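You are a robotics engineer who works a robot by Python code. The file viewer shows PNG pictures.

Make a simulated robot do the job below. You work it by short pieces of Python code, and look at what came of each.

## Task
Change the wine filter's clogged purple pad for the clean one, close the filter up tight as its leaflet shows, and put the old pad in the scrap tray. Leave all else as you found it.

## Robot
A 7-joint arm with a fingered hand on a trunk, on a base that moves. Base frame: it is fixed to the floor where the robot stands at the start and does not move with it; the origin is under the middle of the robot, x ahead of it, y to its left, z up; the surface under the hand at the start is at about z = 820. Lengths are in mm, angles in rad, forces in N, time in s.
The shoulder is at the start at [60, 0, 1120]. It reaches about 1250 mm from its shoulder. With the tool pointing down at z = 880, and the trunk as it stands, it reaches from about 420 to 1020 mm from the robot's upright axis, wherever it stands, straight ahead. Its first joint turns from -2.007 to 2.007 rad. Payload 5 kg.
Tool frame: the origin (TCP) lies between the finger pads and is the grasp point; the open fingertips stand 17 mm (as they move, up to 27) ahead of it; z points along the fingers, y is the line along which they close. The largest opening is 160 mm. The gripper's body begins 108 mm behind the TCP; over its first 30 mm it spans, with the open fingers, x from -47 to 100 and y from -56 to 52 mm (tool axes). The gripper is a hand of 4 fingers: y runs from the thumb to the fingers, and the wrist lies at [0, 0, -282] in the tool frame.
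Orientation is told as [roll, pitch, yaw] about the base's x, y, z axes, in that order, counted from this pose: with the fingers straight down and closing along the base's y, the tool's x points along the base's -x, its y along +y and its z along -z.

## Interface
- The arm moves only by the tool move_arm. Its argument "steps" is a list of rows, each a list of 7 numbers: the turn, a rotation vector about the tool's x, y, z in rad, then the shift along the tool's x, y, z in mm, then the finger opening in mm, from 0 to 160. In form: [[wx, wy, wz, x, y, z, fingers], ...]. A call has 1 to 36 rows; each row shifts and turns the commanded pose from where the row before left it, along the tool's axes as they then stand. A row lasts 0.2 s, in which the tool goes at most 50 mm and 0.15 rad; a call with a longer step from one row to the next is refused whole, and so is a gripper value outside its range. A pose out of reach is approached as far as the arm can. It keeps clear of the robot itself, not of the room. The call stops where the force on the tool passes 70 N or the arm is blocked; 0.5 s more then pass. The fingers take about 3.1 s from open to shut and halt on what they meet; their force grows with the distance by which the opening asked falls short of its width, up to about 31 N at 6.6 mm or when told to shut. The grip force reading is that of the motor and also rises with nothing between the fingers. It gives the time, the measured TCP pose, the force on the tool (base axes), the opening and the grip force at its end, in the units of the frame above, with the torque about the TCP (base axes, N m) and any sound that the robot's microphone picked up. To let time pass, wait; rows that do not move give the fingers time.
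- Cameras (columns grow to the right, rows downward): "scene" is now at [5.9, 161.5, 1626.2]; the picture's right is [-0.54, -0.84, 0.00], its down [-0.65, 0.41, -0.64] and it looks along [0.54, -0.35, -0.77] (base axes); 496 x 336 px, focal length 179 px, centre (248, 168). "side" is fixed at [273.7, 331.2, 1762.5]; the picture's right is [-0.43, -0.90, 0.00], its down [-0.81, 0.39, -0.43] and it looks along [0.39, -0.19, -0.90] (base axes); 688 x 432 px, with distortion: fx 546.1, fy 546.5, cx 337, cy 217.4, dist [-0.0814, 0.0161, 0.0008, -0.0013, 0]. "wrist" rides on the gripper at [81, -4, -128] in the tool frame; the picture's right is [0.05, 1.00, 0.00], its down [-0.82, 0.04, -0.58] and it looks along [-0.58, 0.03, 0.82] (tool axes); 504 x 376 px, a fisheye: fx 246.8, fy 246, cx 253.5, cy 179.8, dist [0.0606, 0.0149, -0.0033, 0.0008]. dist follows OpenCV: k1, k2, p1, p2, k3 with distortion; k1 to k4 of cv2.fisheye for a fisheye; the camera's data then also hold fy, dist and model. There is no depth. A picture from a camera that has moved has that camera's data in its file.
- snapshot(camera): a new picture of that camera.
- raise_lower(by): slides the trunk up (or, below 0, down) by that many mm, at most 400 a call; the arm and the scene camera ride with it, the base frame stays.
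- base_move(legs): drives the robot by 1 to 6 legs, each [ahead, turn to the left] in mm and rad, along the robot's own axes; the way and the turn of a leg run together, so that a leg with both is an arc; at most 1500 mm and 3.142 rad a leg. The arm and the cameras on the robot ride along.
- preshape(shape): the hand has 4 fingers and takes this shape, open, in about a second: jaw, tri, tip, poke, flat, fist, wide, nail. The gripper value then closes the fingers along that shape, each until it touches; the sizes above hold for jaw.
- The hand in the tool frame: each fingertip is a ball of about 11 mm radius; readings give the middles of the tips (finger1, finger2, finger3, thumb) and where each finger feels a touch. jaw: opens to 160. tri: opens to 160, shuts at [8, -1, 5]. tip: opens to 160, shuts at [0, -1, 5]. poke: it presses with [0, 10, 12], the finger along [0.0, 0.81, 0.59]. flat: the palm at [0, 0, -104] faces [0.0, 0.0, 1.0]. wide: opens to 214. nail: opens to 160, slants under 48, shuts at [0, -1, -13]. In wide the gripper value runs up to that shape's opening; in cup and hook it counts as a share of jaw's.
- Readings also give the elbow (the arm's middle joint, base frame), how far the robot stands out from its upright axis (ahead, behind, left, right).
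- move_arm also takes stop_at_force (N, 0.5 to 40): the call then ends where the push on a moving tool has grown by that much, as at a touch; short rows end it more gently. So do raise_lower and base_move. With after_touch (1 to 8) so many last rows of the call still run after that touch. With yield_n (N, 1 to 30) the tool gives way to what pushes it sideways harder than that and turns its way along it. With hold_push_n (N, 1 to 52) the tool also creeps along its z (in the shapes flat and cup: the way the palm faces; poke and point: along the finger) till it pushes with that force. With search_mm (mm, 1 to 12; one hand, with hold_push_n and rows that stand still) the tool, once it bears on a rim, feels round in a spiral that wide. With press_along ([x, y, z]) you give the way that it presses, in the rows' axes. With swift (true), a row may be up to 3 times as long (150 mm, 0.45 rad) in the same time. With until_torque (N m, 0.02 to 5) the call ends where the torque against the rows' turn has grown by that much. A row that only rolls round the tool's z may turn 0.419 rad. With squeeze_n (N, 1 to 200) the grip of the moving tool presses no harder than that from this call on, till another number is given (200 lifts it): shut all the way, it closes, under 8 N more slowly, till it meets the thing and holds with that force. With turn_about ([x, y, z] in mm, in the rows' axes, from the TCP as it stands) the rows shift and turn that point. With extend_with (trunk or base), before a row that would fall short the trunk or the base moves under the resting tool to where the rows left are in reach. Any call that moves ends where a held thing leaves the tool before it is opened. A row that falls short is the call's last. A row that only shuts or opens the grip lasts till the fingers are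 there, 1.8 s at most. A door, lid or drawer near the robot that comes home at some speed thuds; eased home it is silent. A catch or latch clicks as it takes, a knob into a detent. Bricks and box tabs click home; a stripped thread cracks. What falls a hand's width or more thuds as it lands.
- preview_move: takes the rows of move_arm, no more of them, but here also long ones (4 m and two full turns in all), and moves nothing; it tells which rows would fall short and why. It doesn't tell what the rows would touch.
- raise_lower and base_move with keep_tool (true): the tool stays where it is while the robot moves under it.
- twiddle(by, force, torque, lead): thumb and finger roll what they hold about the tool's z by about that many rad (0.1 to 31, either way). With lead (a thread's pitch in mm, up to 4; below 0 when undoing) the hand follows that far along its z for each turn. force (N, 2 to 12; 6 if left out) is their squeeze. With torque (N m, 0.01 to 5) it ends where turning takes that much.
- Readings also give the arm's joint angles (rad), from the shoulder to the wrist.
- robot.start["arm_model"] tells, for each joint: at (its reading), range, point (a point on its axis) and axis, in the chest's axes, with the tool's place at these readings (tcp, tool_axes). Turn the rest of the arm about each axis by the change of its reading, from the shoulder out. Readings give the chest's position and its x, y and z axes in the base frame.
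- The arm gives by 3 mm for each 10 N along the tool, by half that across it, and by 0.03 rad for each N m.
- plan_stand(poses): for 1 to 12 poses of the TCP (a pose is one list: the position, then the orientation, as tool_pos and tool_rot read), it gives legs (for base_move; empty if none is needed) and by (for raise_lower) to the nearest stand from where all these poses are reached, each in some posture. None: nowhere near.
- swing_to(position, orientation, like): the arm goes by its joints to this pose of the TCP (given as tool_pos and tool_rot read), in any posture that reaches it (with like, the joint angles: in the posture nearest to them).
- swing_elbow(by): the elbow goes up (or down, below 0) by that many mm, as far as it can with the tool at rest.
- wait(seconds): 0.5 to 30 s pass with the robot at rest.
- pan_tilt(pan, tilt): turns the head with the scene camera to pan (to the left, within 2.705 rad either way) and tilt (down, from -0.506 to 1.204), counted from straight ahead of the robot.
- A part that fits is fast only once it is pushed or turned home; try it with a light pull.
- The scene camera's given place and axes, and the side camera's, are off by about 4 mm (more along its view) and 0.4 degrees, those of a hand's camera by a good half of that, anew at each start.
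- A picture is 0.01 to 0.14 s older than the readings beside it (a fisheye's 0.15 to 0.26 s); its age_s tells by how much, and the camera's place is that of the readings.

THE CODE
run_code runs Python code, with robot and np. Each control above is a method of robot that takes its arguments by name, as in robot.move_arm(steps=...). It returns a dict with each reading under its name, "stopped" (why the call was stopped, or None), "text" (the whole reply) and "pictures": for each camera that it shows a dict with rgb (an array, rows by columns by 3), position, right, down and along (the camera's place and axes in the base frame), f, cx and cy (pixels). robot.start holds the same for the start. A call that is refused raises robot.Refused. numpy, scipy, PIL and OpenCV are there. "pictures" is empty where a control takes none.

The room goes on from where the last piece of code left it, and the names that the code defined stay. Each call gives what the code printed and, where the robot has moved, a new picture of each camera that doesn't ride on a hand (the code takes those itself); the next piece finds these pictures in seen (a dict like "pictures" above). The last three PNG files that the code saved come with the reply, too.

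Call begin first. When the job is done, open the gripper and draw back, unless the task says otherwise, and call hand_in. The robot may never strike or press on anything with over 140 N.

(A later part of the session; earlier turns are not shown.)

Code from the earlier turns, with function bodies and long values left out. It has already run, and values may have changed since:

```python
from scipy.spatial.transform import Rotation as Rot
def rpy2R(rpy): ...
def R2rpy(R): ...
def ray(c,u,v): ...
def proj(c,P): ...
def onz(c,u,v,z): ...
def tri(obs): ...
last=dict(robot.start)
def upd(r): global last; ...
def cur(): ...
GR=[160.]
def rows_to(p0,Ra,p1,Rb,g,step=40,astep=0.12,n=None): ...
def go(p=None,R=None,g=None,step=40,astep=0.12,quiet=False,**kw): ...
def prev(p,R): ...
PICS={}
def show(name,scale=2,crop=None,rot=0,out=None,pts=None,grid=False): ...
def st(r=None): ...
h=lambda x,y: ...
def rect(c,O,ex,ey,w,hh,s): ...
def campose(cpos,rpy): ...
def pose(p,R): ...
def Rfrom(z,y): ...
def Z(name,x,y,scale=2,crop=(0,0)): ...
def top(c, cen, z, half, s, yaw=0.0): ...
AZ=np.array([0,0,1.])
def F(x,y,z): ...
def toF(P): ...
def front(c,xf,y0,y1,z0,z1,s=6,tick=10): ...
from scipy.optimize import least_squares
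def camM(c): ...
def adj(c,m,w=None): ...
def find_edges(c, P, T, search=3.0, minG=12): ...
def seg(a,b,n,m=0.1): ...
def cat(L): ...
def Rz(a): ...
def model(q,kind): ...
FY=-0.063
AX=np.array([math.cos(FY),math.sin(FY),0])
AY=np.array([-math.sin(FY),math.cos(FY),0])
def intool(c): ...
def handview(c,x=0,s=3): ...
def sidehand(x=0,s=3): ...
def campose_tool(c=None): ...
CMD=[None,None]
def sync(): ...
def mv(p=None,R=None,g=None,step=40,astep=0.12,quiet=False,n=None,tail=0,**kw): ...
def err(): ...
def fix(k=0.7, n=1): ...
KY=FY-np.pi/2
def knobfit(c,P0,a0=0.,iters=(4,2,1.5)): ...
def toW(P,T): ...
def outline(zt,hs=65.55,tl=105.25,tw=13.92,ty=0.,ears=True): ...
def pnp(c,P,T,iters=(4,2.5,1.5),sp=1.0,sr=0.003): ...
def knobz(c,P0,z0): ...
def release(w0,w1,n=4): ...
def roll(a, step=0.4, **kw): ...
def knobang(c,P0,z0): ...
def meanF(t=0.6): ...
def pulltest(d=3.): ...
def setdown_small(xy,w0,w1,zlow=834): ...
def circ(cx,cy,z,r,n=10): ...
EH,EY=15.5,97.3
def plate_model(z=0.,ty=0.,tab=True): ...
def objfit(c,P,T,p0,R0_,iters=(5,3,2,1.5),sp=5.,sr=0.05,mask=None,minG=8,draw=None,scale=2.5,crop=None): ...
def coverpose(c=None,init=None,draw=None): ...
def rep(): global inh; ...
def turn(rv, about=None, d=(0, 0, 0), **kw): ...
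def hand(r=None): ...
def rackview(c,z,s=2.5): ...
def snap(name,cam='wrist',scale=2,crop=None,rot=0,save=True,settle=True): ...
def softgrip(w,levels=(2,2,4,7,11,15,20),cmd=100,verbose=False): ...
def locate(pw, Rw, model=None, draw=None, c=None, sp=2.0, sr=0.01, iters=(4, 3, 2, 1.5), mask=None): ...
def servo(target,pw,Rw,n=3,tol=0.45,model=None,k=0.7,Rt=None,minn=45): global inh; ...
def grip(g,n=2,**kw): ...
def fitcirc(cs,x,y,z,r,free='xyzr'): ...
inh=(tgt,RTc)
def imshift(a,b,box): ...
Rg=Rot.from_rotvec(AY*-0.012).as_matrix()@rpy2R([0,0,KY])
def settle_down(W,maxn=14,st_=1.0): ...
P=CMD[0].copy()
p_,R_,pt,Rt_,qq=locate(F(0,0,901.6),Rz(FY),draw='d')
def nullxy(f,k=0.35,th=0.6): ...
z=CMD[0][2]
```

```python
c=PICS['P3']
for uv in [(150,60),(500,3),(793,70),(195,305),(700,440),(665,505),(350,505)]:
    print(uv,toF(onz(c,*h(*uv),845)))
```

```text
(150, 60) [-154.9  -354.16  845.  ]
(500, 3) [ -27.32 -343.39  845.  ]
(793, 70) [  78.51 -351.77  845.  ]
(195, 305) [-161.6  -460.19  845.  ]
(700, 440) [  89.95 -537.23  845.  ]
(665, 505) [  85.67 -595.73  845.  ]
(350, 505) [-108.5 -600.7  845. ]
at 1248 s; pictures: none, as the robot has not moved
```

```python
turn([0,0,0],d=(-8,-1,0))
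P=CMD[0].copy();mv([P[0],P[1],852],step=8,stop_at_force=3,quiet=True)
r=mv([P[0],P[1],834],step=1.5,stop_at_force=2.5);hand()
turn([0,0,0],d=(0,0,1.0))
for g in (128,133,142): grip(g,2);hand()
mv(CMD[0]+[0,0,90],step=12,stop_at_force=4)
snap('P4')
```

```text
t 1253.2 pos [ 542.3 -477.1  842. ] rot [0.015, -0.02, -1.633] F [ 0.4 -1.7  1.3] T [ 0.05 -0.02 -0.02] w 124.1 gf 4.8 STOP stopped in row 8: the force on the tool changed by as much as was asked; the commanded pose now lies on the row's line, as far along as the tool got
    touch : [[32.1, 68.1, 7.3], [-0.2, 63.4, 3.3], [-29.5, 63.8, 4.7], [0.2, -69.2, 2.0]]
    stopped in row 8 : the force on the tool changed by as much as was asked; the commanded pose now lies on the row's line, as far along as the tool got
1253.7 z 842.0 w 124.1 gf 5.0 F [0.1, -0.1, 0.5] T [0.04, -0.05, -0.01] tips [[71.7, 6.7], [70.7, 5.9], [72.1, 5.8], [-78.4, 4.0]] touch [[67.4, 7.0], [63.8, 3.6], [64.2, 4.7], [-68.6, 1.4]]
1255.0 z 842.7 w 128.0 gf 0.1 F [0.0, -1.1, -0.2] T [-0.01, -0.01, 0.0] tips [[72.7, 6.5], [73.1, 5.6], [74.8, 6.7], [-80.3, 4.0]] touch []
1255.8 z 842.8 w 133.6 gf 0.1 F [1.3, 0.4, 0.0] T [0.02, 0.0, 0.02] tips [[76.1, 7.2], [76.8, 7.1], [77.3, 7.9], [-80.3, 4.0]] touch []
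1256.6 z 842.8 w 141.6 gf 0.0 F [1.5, -0.2, -0.3] T [0.02, 0.03, 0.01] tips [[80.8, 6.7], [80.9, 6.2], [81.3, 7.5], [-83.5, 3.3]] touch []
t 1260.6 pos [ 541.1 -474.9  932.3] rot [0.014, -0.023, -1.634] F [ 0.1  0.8 -0.8] T [ 0.01 -0.03  0.  ] w 141.7 gf 0.1
at 1261 s; pictures: scene, side, P4.png
```

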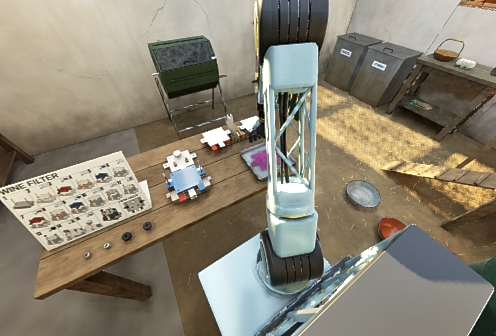

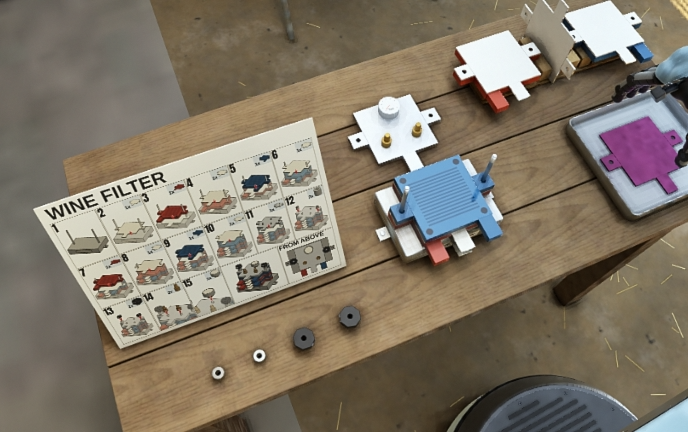

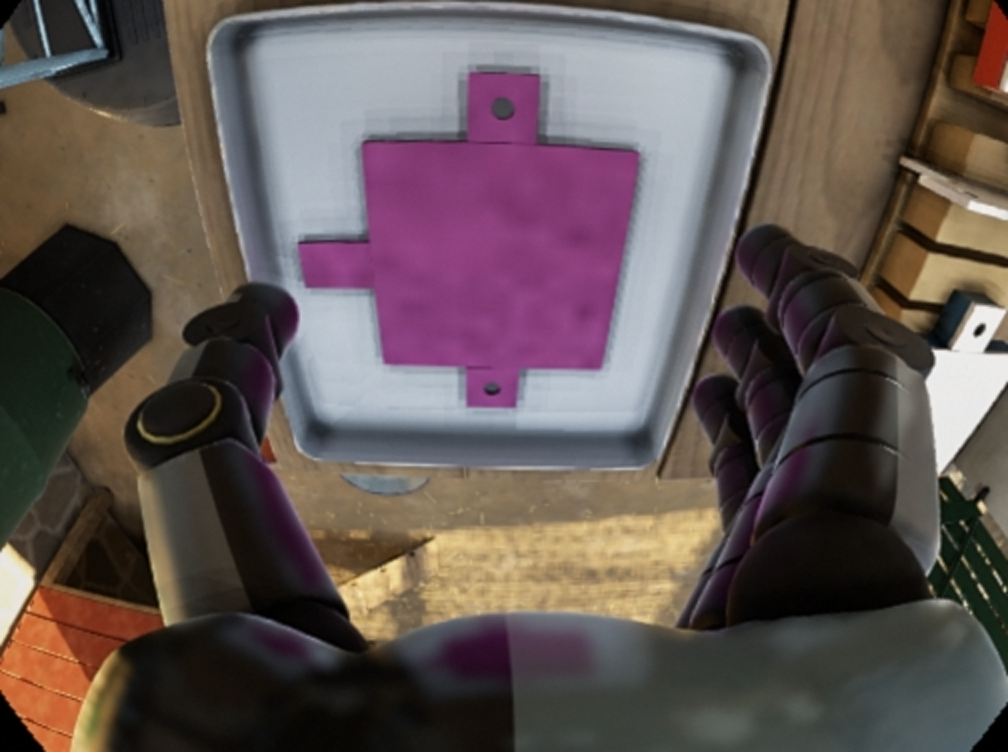

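```python
mv([600,-300,1120],[0,0,FY],g=150,quiet=True);print(last['joint angles'])
RH=Rfrom(-AY,-AX);print(RH)
def prev(p,R):
    p0,Ra=CMD;Rb=(np.array(R) if np.ndim(R)==2 else rpy2R(R))
    print(robot.preview_move(steps=rows_to(p0,Ra,np.array(p,float),Rb,GR[0],100,0.2))['text'])
prev(F(250,-270,1100),RH)
```

```text
[0.41, 0.265, 0.237, 1.829, -0.079, 1.059, -1.653]
[[ 0.   -1.   -0.06]
 [-0.    0.06 -1.  ]
 [ 1.    0.   -0.  ]]
every row is in reach
fingertips at the last pose, as now bent (base frame): [[744.0, -326.0, 1129.0], [744.0, -325.0, 1099.0], [744.0, -325.0, 1069.0], [918.0, -334.0, 1098.0]]
at 1264 s; pictures: scene, side
```

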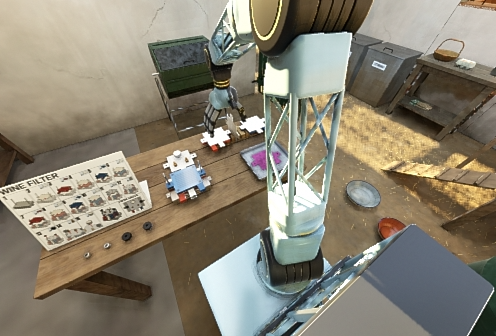

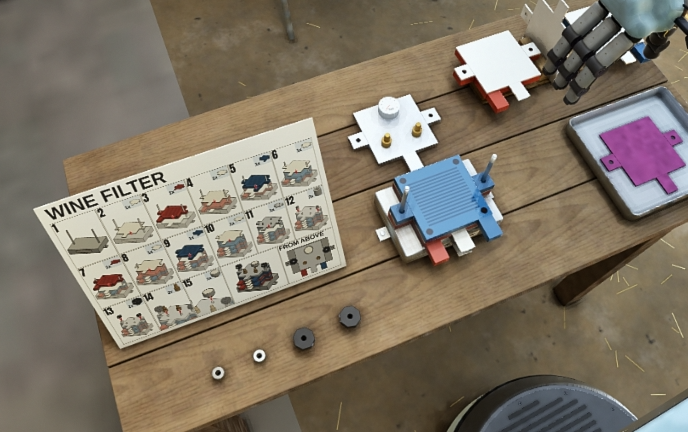

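```python
mv(F(250,-320,1100),RH);print(last['joint angles'],last['elbow'])
mv(F(250,-335,1000),step=20,stop_at_force=5);print(fix(0.5),last['joint angles'])
mv(F(250,-340,960),step=8,stop_at_force=4);print(last['joint angles'])
# pad frame: x down (tab is -x), z toward the hand (+AY)
Rp=np.stack([-AZ,np.cross(AY,-AZ),AY],1)
p_,R_,pt,Rt_,qq=locate(F(250,-379,887.5),Rp,draw='d',sp=3,sr=0.02,iters=(5,4,2,1.5));print(toF(p_),Rot.from_matrix(Rp.T@R_).as_rotvec()*1e3,qq,pt)
```

```text
t 1268.4 pos [ 827.8 -374.  1098.7] rot [2.167, 1.567, -2.609] F [-0.8 -0.7  0.5] T [ 0.01 -0.01  0.02] w 149.8 gf 0.1  
[-0.12, 0.991, -0.038, 1.269, -1.447, 1.674, -2.452] [463.0, -120.3, 1355.6]
t 1272.9 pos [ 825.3 -390.2  997.4] rot [2.151, 1.569, -2.627] F [-0.4  0.6 -0.2] T [0.01 0.03 0.02] w 149.8 gf 0.1  
(array([-0.79,  1.37,  0.01, -2.19,  3.05,  0.61]), array([-0.65, -0.01, -0.8 , -0.66,  1.67,  0.39])) [-0.096, 1.121, -0.03, 1.246, -1.452, 1.653, -2.346]
t 1276.4 pos [ 825.1 -394.1  958.9] rot [2.121, 1.566, -2.657] F [1.1 0.5 0.1] T [-0.03  0.   -0.02] w 149.8 gf 0.0  
[-0.096, 1.182, -0.038, 1.22, -1.443, 1.641, -2.311]
[ 250.27 -379.61  884.6 ] [-12.78 -18.87  -3.75] (25, 0.18) [-74.51  -1.72  41.  ]
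at 1277 s; pictures: scene, side, d.png
```

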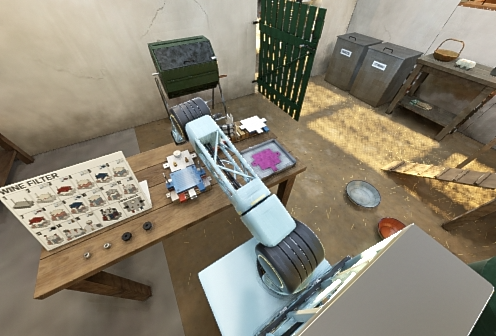

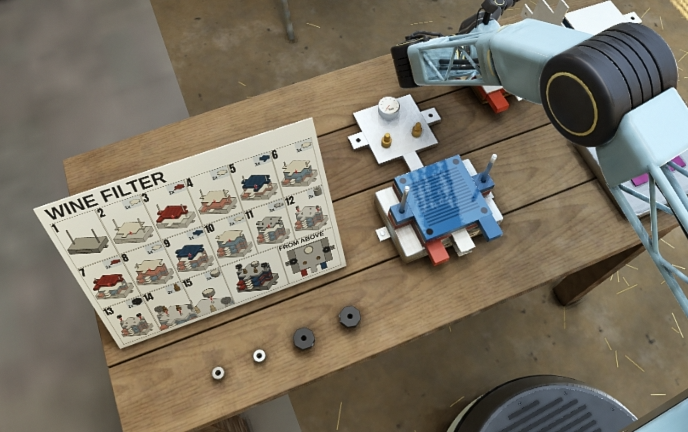

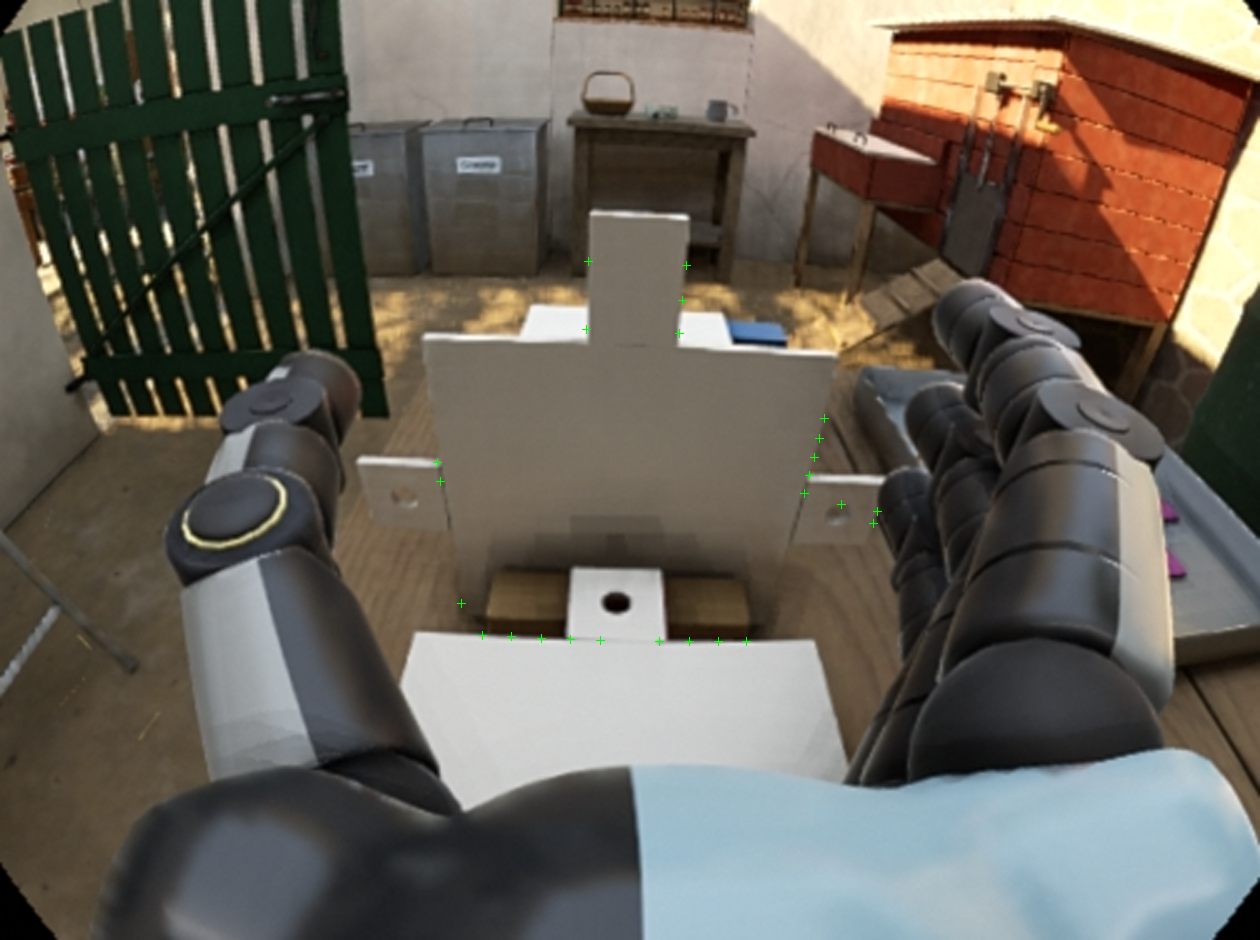

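```python
PICS['n0']=PICS['_d']
obs={'tabA':((343,524),(466,590),(689,220)),'tabB':((452,528),(586,594),(590,217)),'cA':((160,368),(256,472),(838,358)),'cB':((640,384),(756,496),(424,341)),'hA':((133,158),(232,342),(838,514)),'hB':((674,179),(751,375),(404,497)),'eB':((728,230),(813,405),(358,463))}
for n,(u2,u3,u4) in obs.items():
    P,e=tri([Z('r2',*u2,4,(150,115)),Z('r3',*u3,4,(150,40)),Z('n0',*u4,2.5)]);print(n,toF(P),e)
show('n0',5,(130,70,370,230),out='t1')
```

```text
tabA [ 236.38 -382.94  996.65] [2.13, 0.32, 2.24]
tabB [ 264.05 -382.87  996.47] [1.76, 0.17, 1.89]
cA [ 184.26 -382.8   956.2 ] [2.11, 0.36, 2.38]
cB [ 316.07 -382.89  955.81] [1.87, 0.49, 2.3]
hA [ 167.6  -382.34  890.  ] [2.07, 0.78, 2.78]
hB [ 333.77 -384.6   888.21] [2.12, 0.95, 2.97]
eB [ 348.92 -383.27  905.64] [1.74, 0.9, 2.23]
at 1277 s; pictures: t1.png
```

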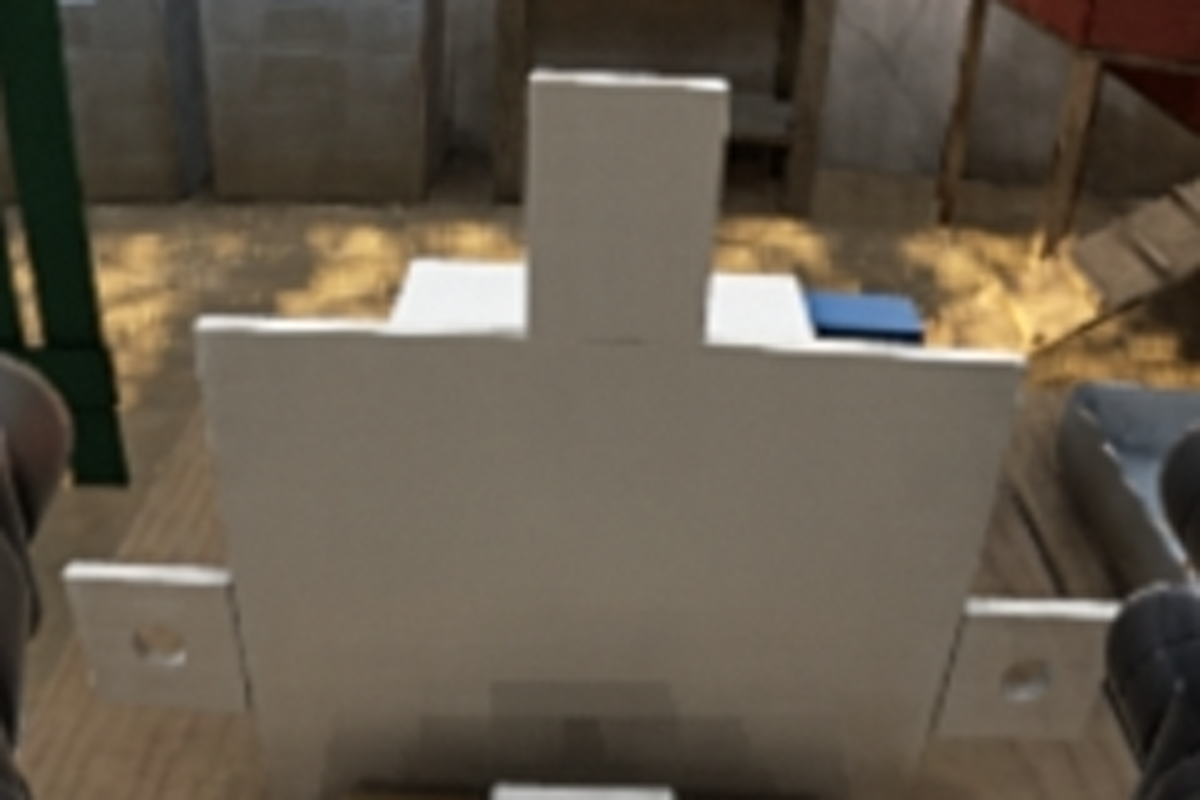

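```python
RTp=np.diag([-1.,1,-1])
def ptpnp(c,P,uv,p0,R0_):
    P=np.array(P,float);uv=np.array(uv,float)
    def res(x): return (proj(c,P@(Rot.from_rotvec(x[3:]).as_matrix()@R0_).T+p0+x[:3])-uv).ravel()
    s=least_squares(res,np.zeros(6),x_scale=[1,1,1,.01,.01,.01])
    return p0+s.x[:3],Rot.from_rotvec(s.x[3:]).as_matrix()@R0_,np.abs(s.fun).round(2)
hs=65.55
Pm=[(-105.25,-13.9,0),(-105.25,13.9,0),(-hs,-hs,0),(-hs,hs,0),(-hs,-13.9,0),(-hs,13.9,0),(-EH,-EY,0),(-EH,-hs,0),(-EH,hs,0),(0,-81.6,0),(0,81.6,0)]
uv=[Z('n0',*u,5,(130,70))[1:] for u in [(530,82),(727,90),(196,331),(1024,366),(526,338),(706,347),(64,577),(231,585),(967,614),(159,646),(1025,681)]]
p_,R_,e=ptpnp(intool(PICS['n0']),Pm,uv,np.array([-72,0,42.]),RTp);print(p_,Rot.from_matrix(R_@RTp.T).as_rotvec()*1e3,e)
P,R=campose_tool(PICS['n0']);print(toF(P+R@p_))
```

```text
[-65.48  -1.47  43.14] [  0.53 -10.11   3.81] [0.16 0.16 0.48 0.32 0.22 0.47 0.5  0.04 0.48 0.13 0.15 0.28 0.41 0.15 0.09 0.12 0.77 0.07 0.29 0.42 0.02 0.03]
[ 250.04 -381.73  893.63]
at 1277 s; pictures: none, as the robot has not moved
```

```python
c=snap('cp0',scale=2)
snap('sd',cam='side',scale=1.5)
st();hand()
print(last['joint angles'], last['elbow'])
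print([k for k in PICS])
```

```text
t 1277.5 pos [ 825.  -394.1  959.4] rot [2.005, 1.569, -2.772] F [ 0.   0.5 -0.6] T [0.01 0.   0.02] w 149.8 gf 0.1  
    mean force : [0.16, 0.26, 0.18]
1277.5 z 959.4 w 149.8 gf 0.1 F [0.0, 0.5, -0.6] T [0.01, 0.0, 0.02] tips [[85.0, 7.1], [83.8, 5.9], [86.5, 6.5], [-88.3, 3.6]] touch []
[-0.096, 1.182, -0.038, 1.22, -1.443, 1.639, -2.311] [499.9, -124.8, 1269.5]
['S0', 'W0', 'a1', 'a2', 'L0', 'L1', 'b', 'r1', 'r2', 'r3', 'f1', 'f2', 'c0', 'c1', 'c2', 'c3', 'c4', 'c5', 'c6', 'c7', 'h_jaw131', 'h_tri131', 'h_tip131', 'h_tip34', 'h_nail34', 'h_nail15', 'sh', '_', 'k', 's0', 's1', 's2', 's3', 'sp1', 's4', 's5', 's6', 's7', 'sp2', 'A0', 'A1', 'A2', 'A3', '_d', 'A4', 'A5', 'A6', 'sd', 'R1', 'R2', 'R3', 'R4', 'A7', 'g0', 'g1', 'g2', 'A8', 'A9', 'A10', 'A11', 'A12', 'cv', 'B1', 'B2', 'B3', 'C0', 'C1', 'C2', 'C3', 'C4', 'P1', 'P2', 'P3', 'P4', 'n0', 'cp0']
at 1277 s; pictures: scene, side, cp0.png, sd.png
```

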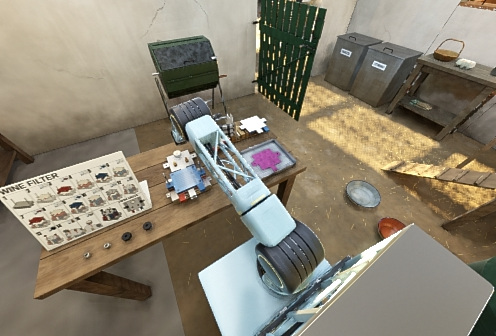

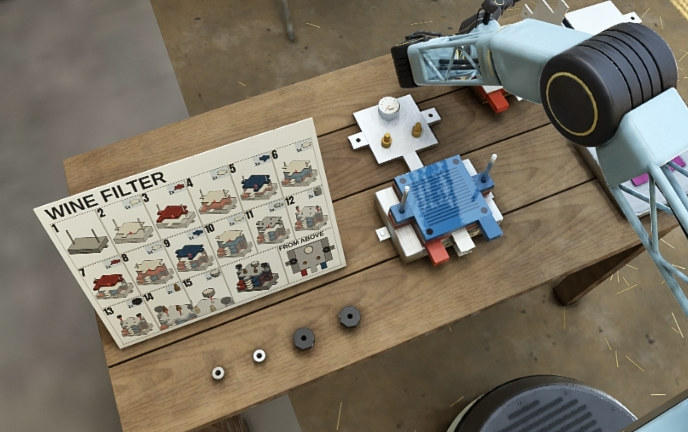

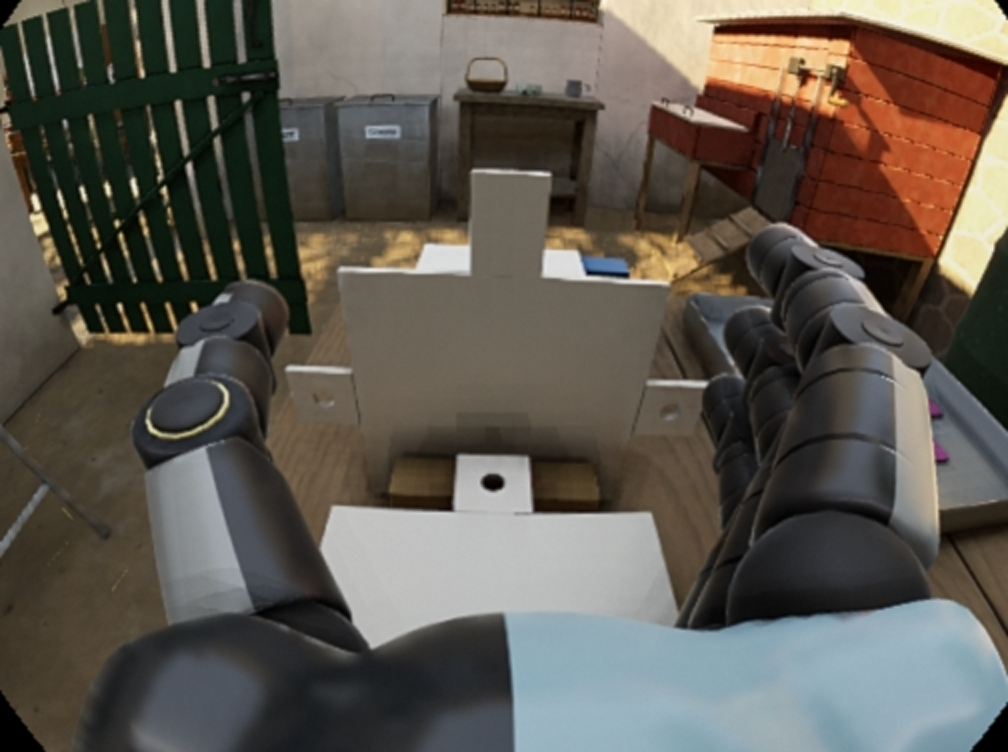

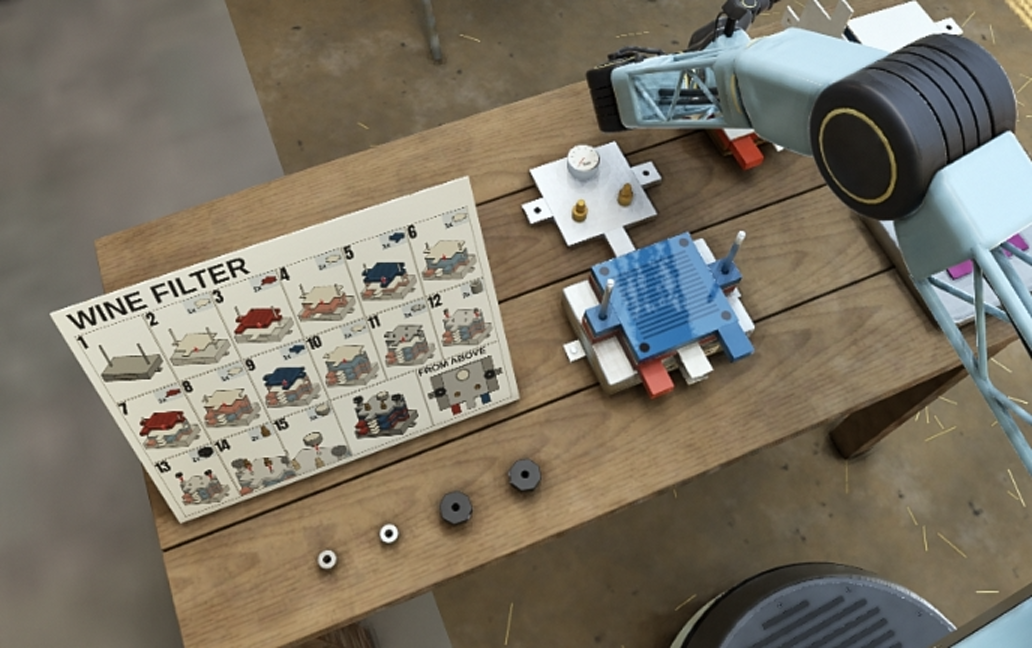

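```python
show('L0',2.5)
show('L1',2.5)
show('f1',2)
```

```text
at 1277 s; pictures: L0.png, L1.png, f1.png
```

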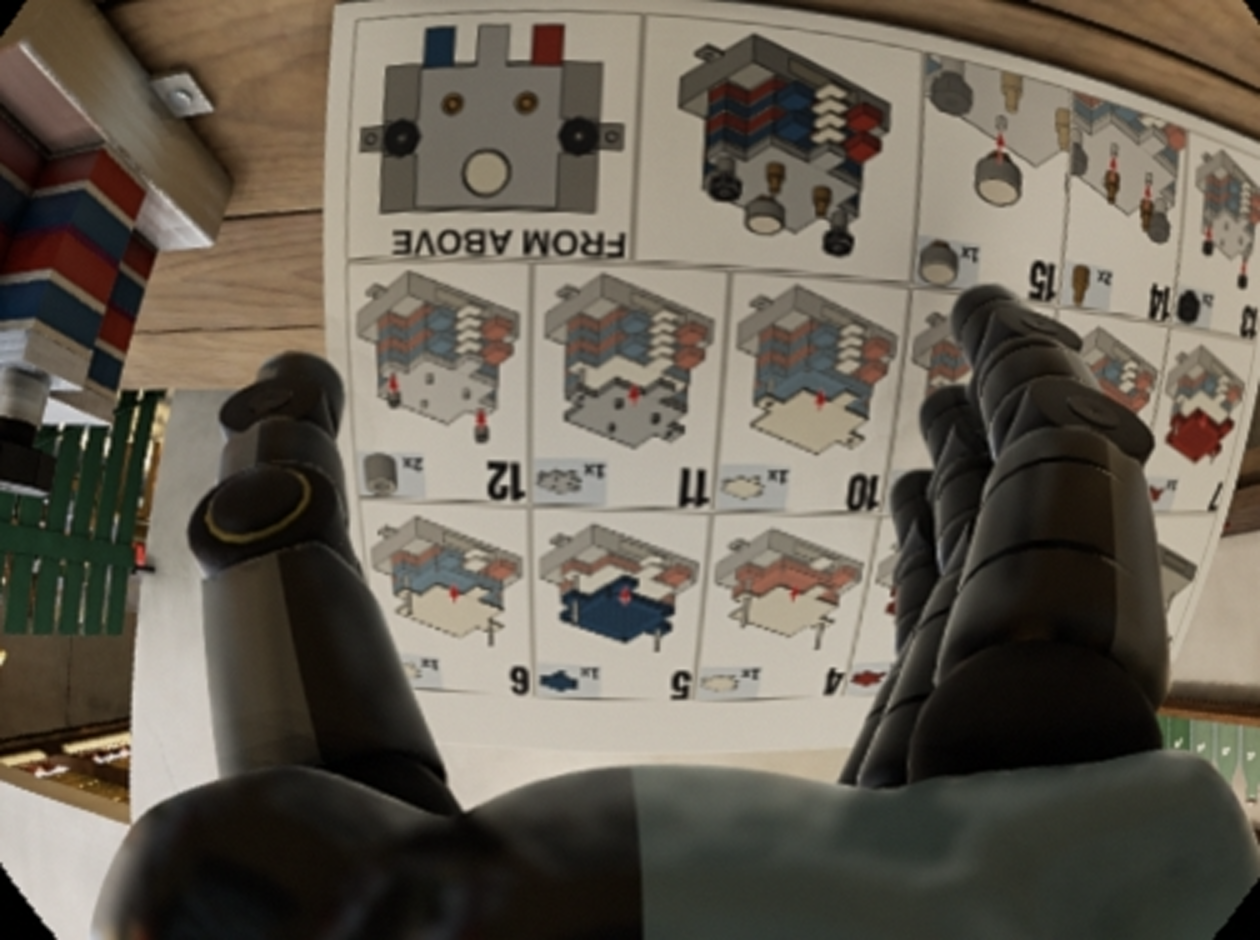

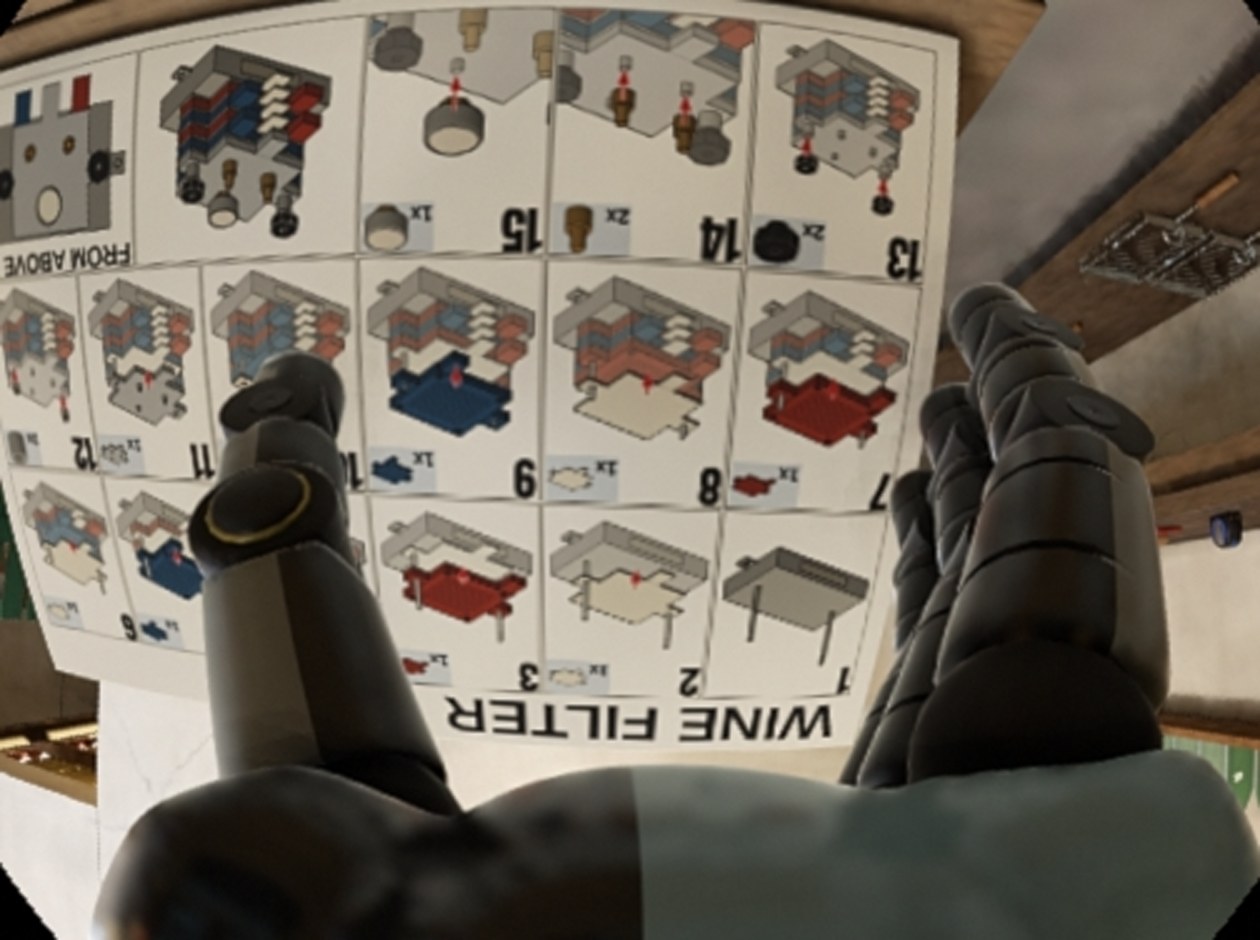

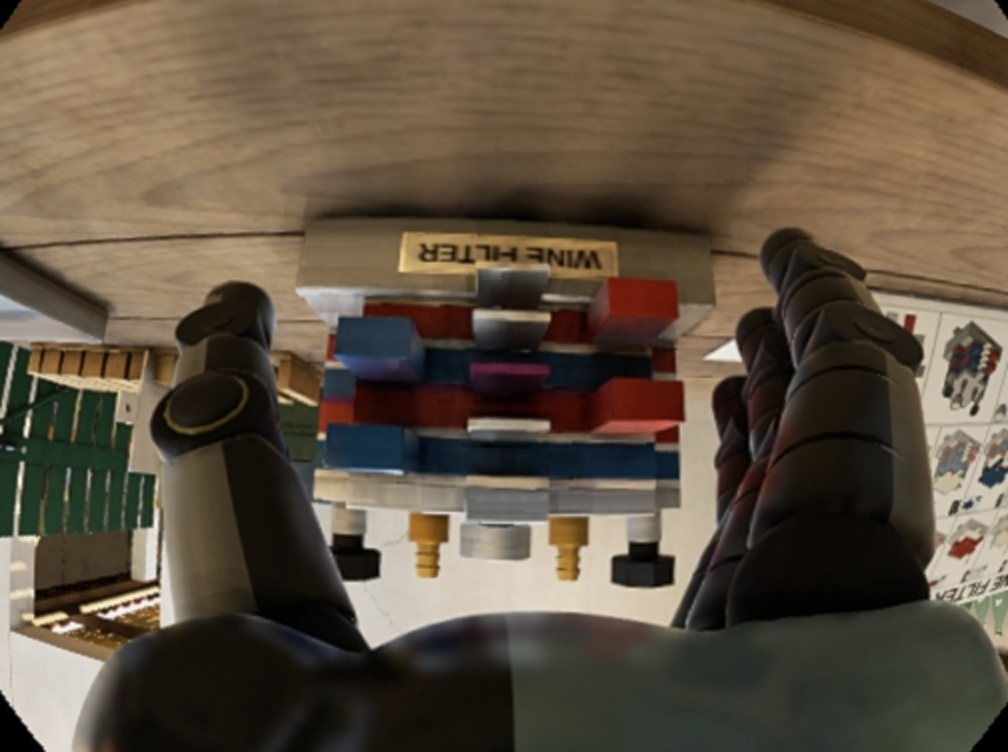

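```python
RTp=np.diag([-1.,1,-1])
P,R=CMD
mv(P+R@np.array([-7,0,22.]),step=8,tail=1)
c=snap('cp1',scale=2.5)
Pc,Rc=campose_tool(c)
pw=Pc+Rc@np.array([-58.5,-1.5,21.1]);Rw=Rc@RTp
p_,R_,pt,Rt_,qq=locate(pw,Rw,c=c,draw='fit',sp=3,sr=0.02,mask=lambda uv:uv[:,1]<290)
print(pt,Rot.from_matrix(Rt_@RTp.T).as_rotvec()*1e3,qq)
```

```text
t 1278.7 pos [ 823.7 -416.1  952.3] rot [2.072, 1.57, -2.707] F [ 0.  -0.8 -0.2] T [ 0.01  0.04 -0.03] w 149.8 gf 0.0  
[-57.08  -2.35  17.85] [ -3.95 -25.88   9.94] (41, 0.39)
at 1279 s; pictures: scene, side, cp1.png, fit.png
```

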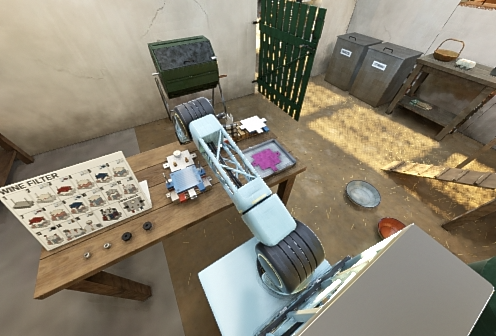

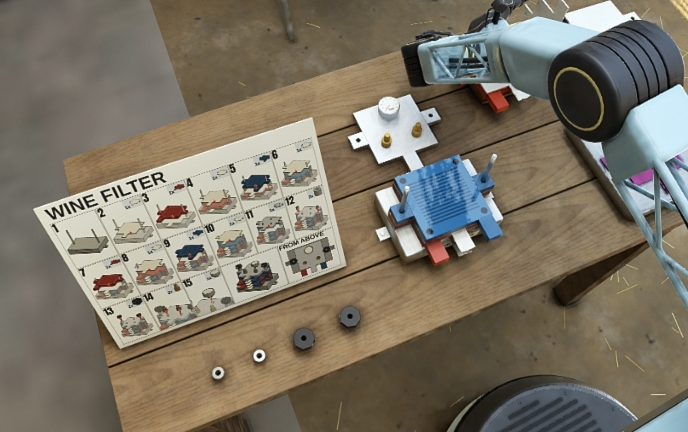

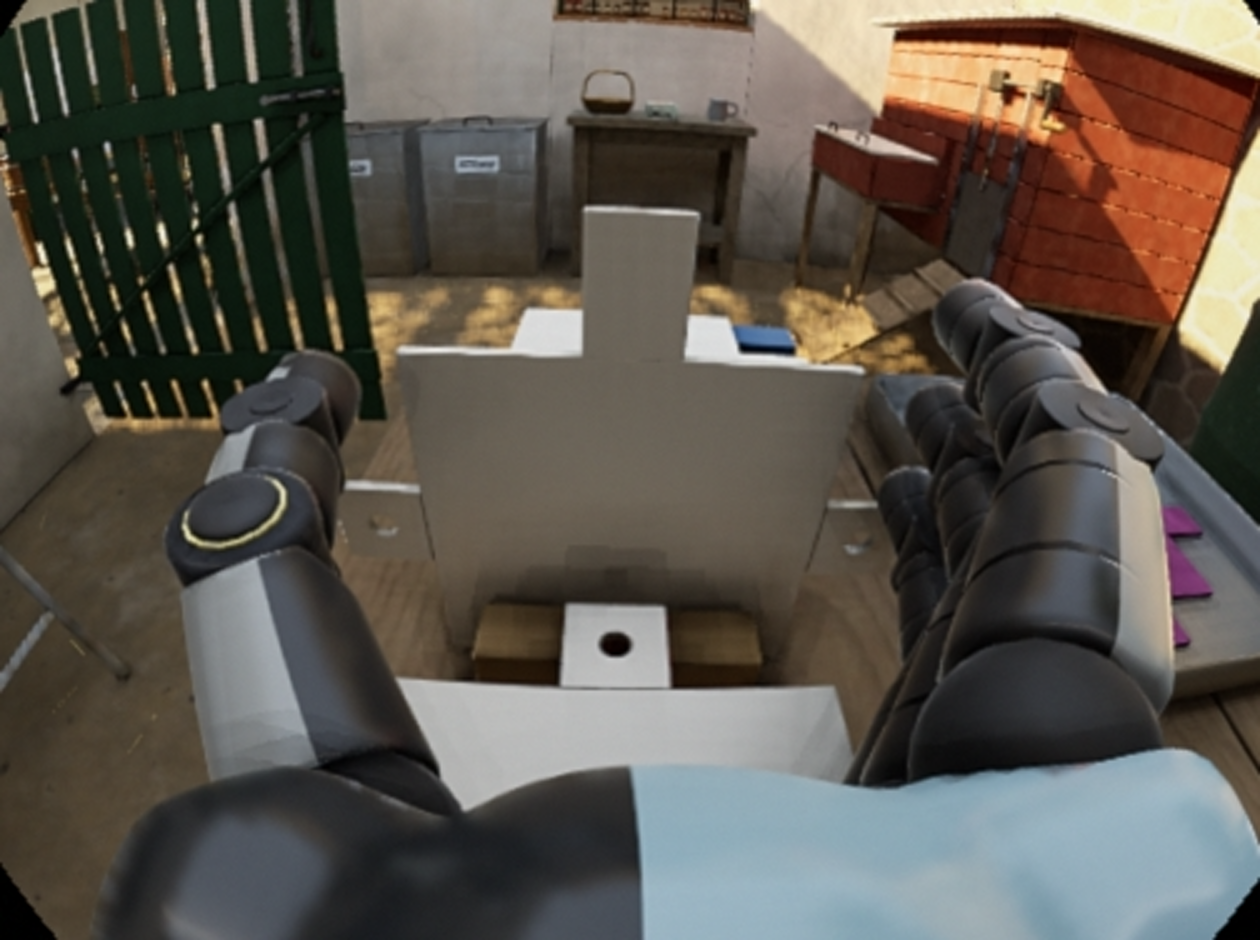

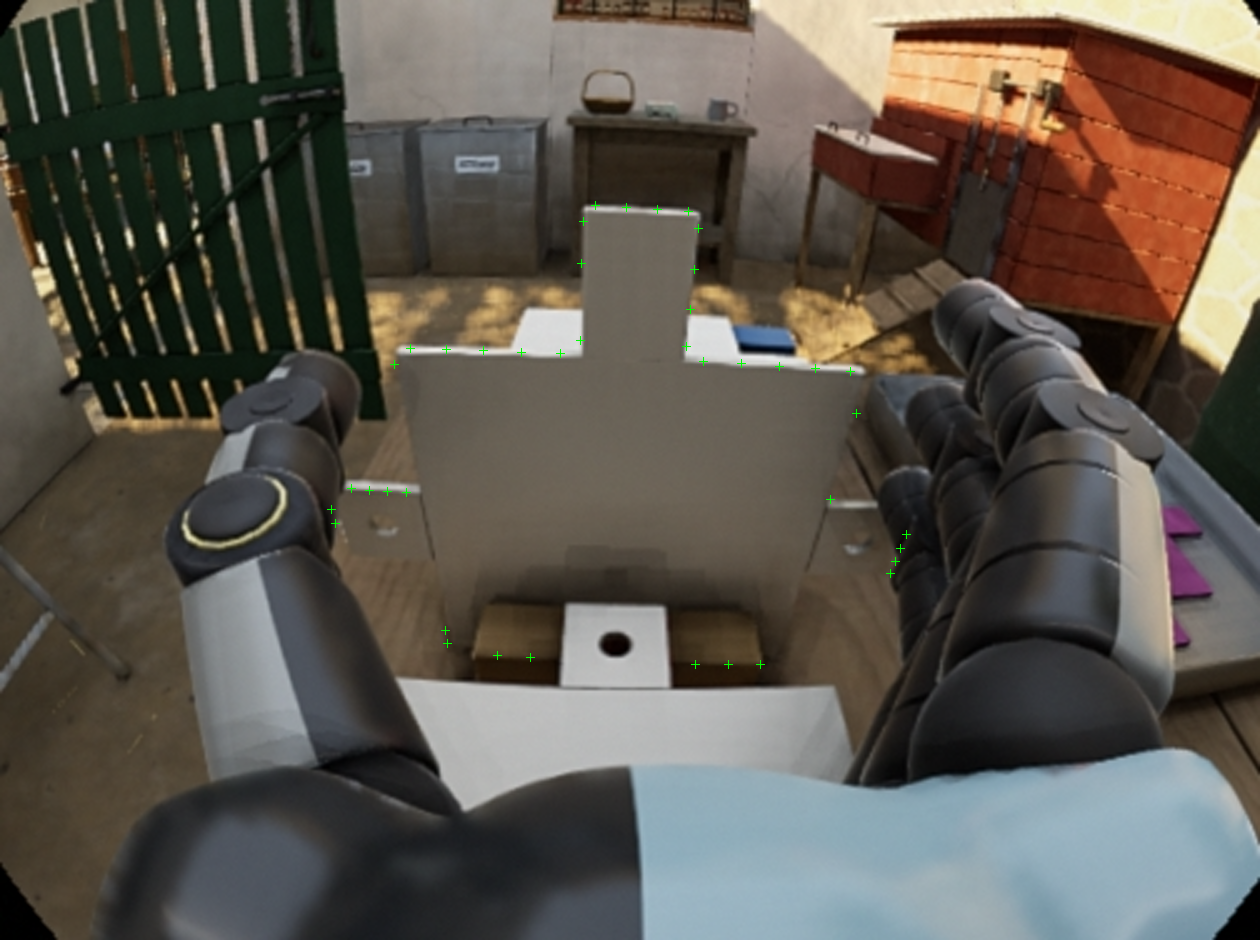

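```python
show('cp1',6,crop=(130,70,370,240),out='z1')
pts=[(-105.25,-13.92,0),(-105.25,13.92,0),(-65.55,-65.55,0),(-65.55,65.55,0),(-65.55,-13.92,0),(-65.55,13.92,0),(-15.5,-65.55,0),(-15.5,65.55,0),(0,-81.6,0),(0,81.6,0)]
uv=(np.array([(584,211),(697,216),(399,353),(864,374),(583,357),(685,361),(420,492),(828,508),(384,523),(857,543)])+0.5)/2.5-0.5
p_,R_,res=ptpnp(c,pts,uv,pw,Rw)
print(Rc.T@(p_-Pc),Rot.from_matrix(Rc.T@R_@RTp.T).as_rotvec()*1e3,res)
```

```text
[-59.01  -1.44  21.35] [ -5.99 -10.96   2.05] [0.09 0.01 0.74 0.41 0.55 0.61 0.15 0.4  0.59 0.17 0.23 0.13 0.79 0.09 0.96 0.11 0.29 0.58 0.48 0.1 ]
at 1279 s; pictures: z1.png
```

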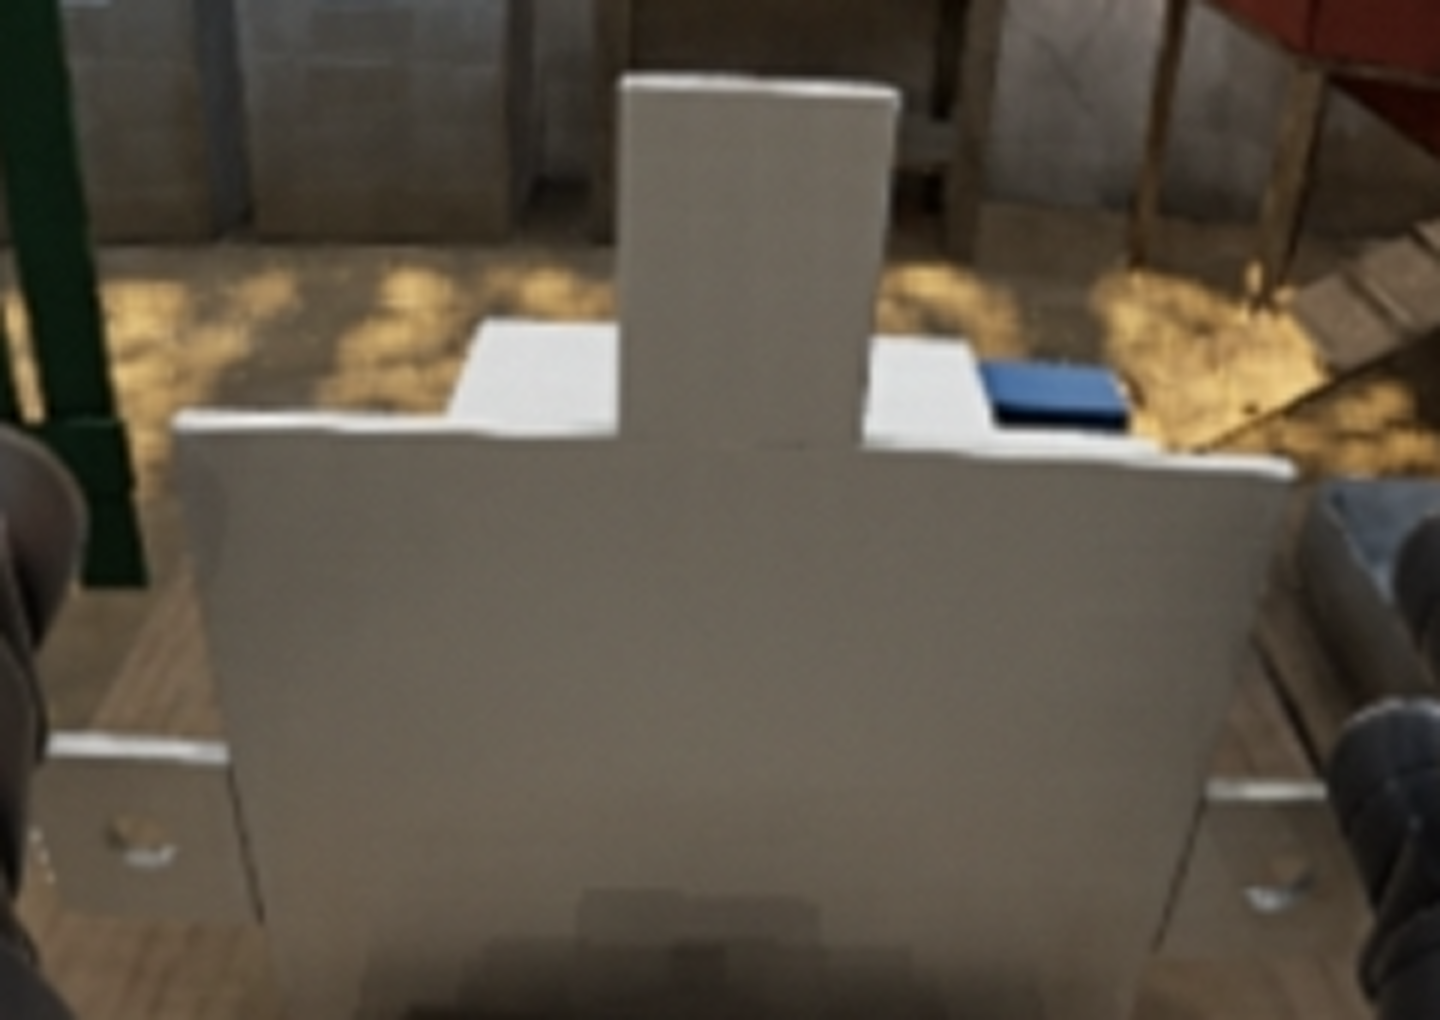

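```python
P,R=CMD
mv(P+R@np.array([0,0,18.2]),step=3,tail=1,stop_at_force=3)
grip(141,2)
c=snap('cp2',scale=5,crop=(110,70,400,270))
hand()
```

```text
t 1281.0 pos [ 823.1 -435.1  951.5] rot [2.028, 1.569, -2.747] F [-0.5  0.  -0.1] T [0.01 0.02 0.  ] w 149.8 gf 0.0  
1283.2 z 951.6 w 141.3 gf 0.0 F [0.1, -0.4, -0.5] T [0.02, -0.04, 0.01] tips [[80.6, 7.3], [81.7, 6.4], [81.0, 6.9], [-83.0, 4.1]] touch []
at 1283 s; pictures: scene, side, cp2.png
```

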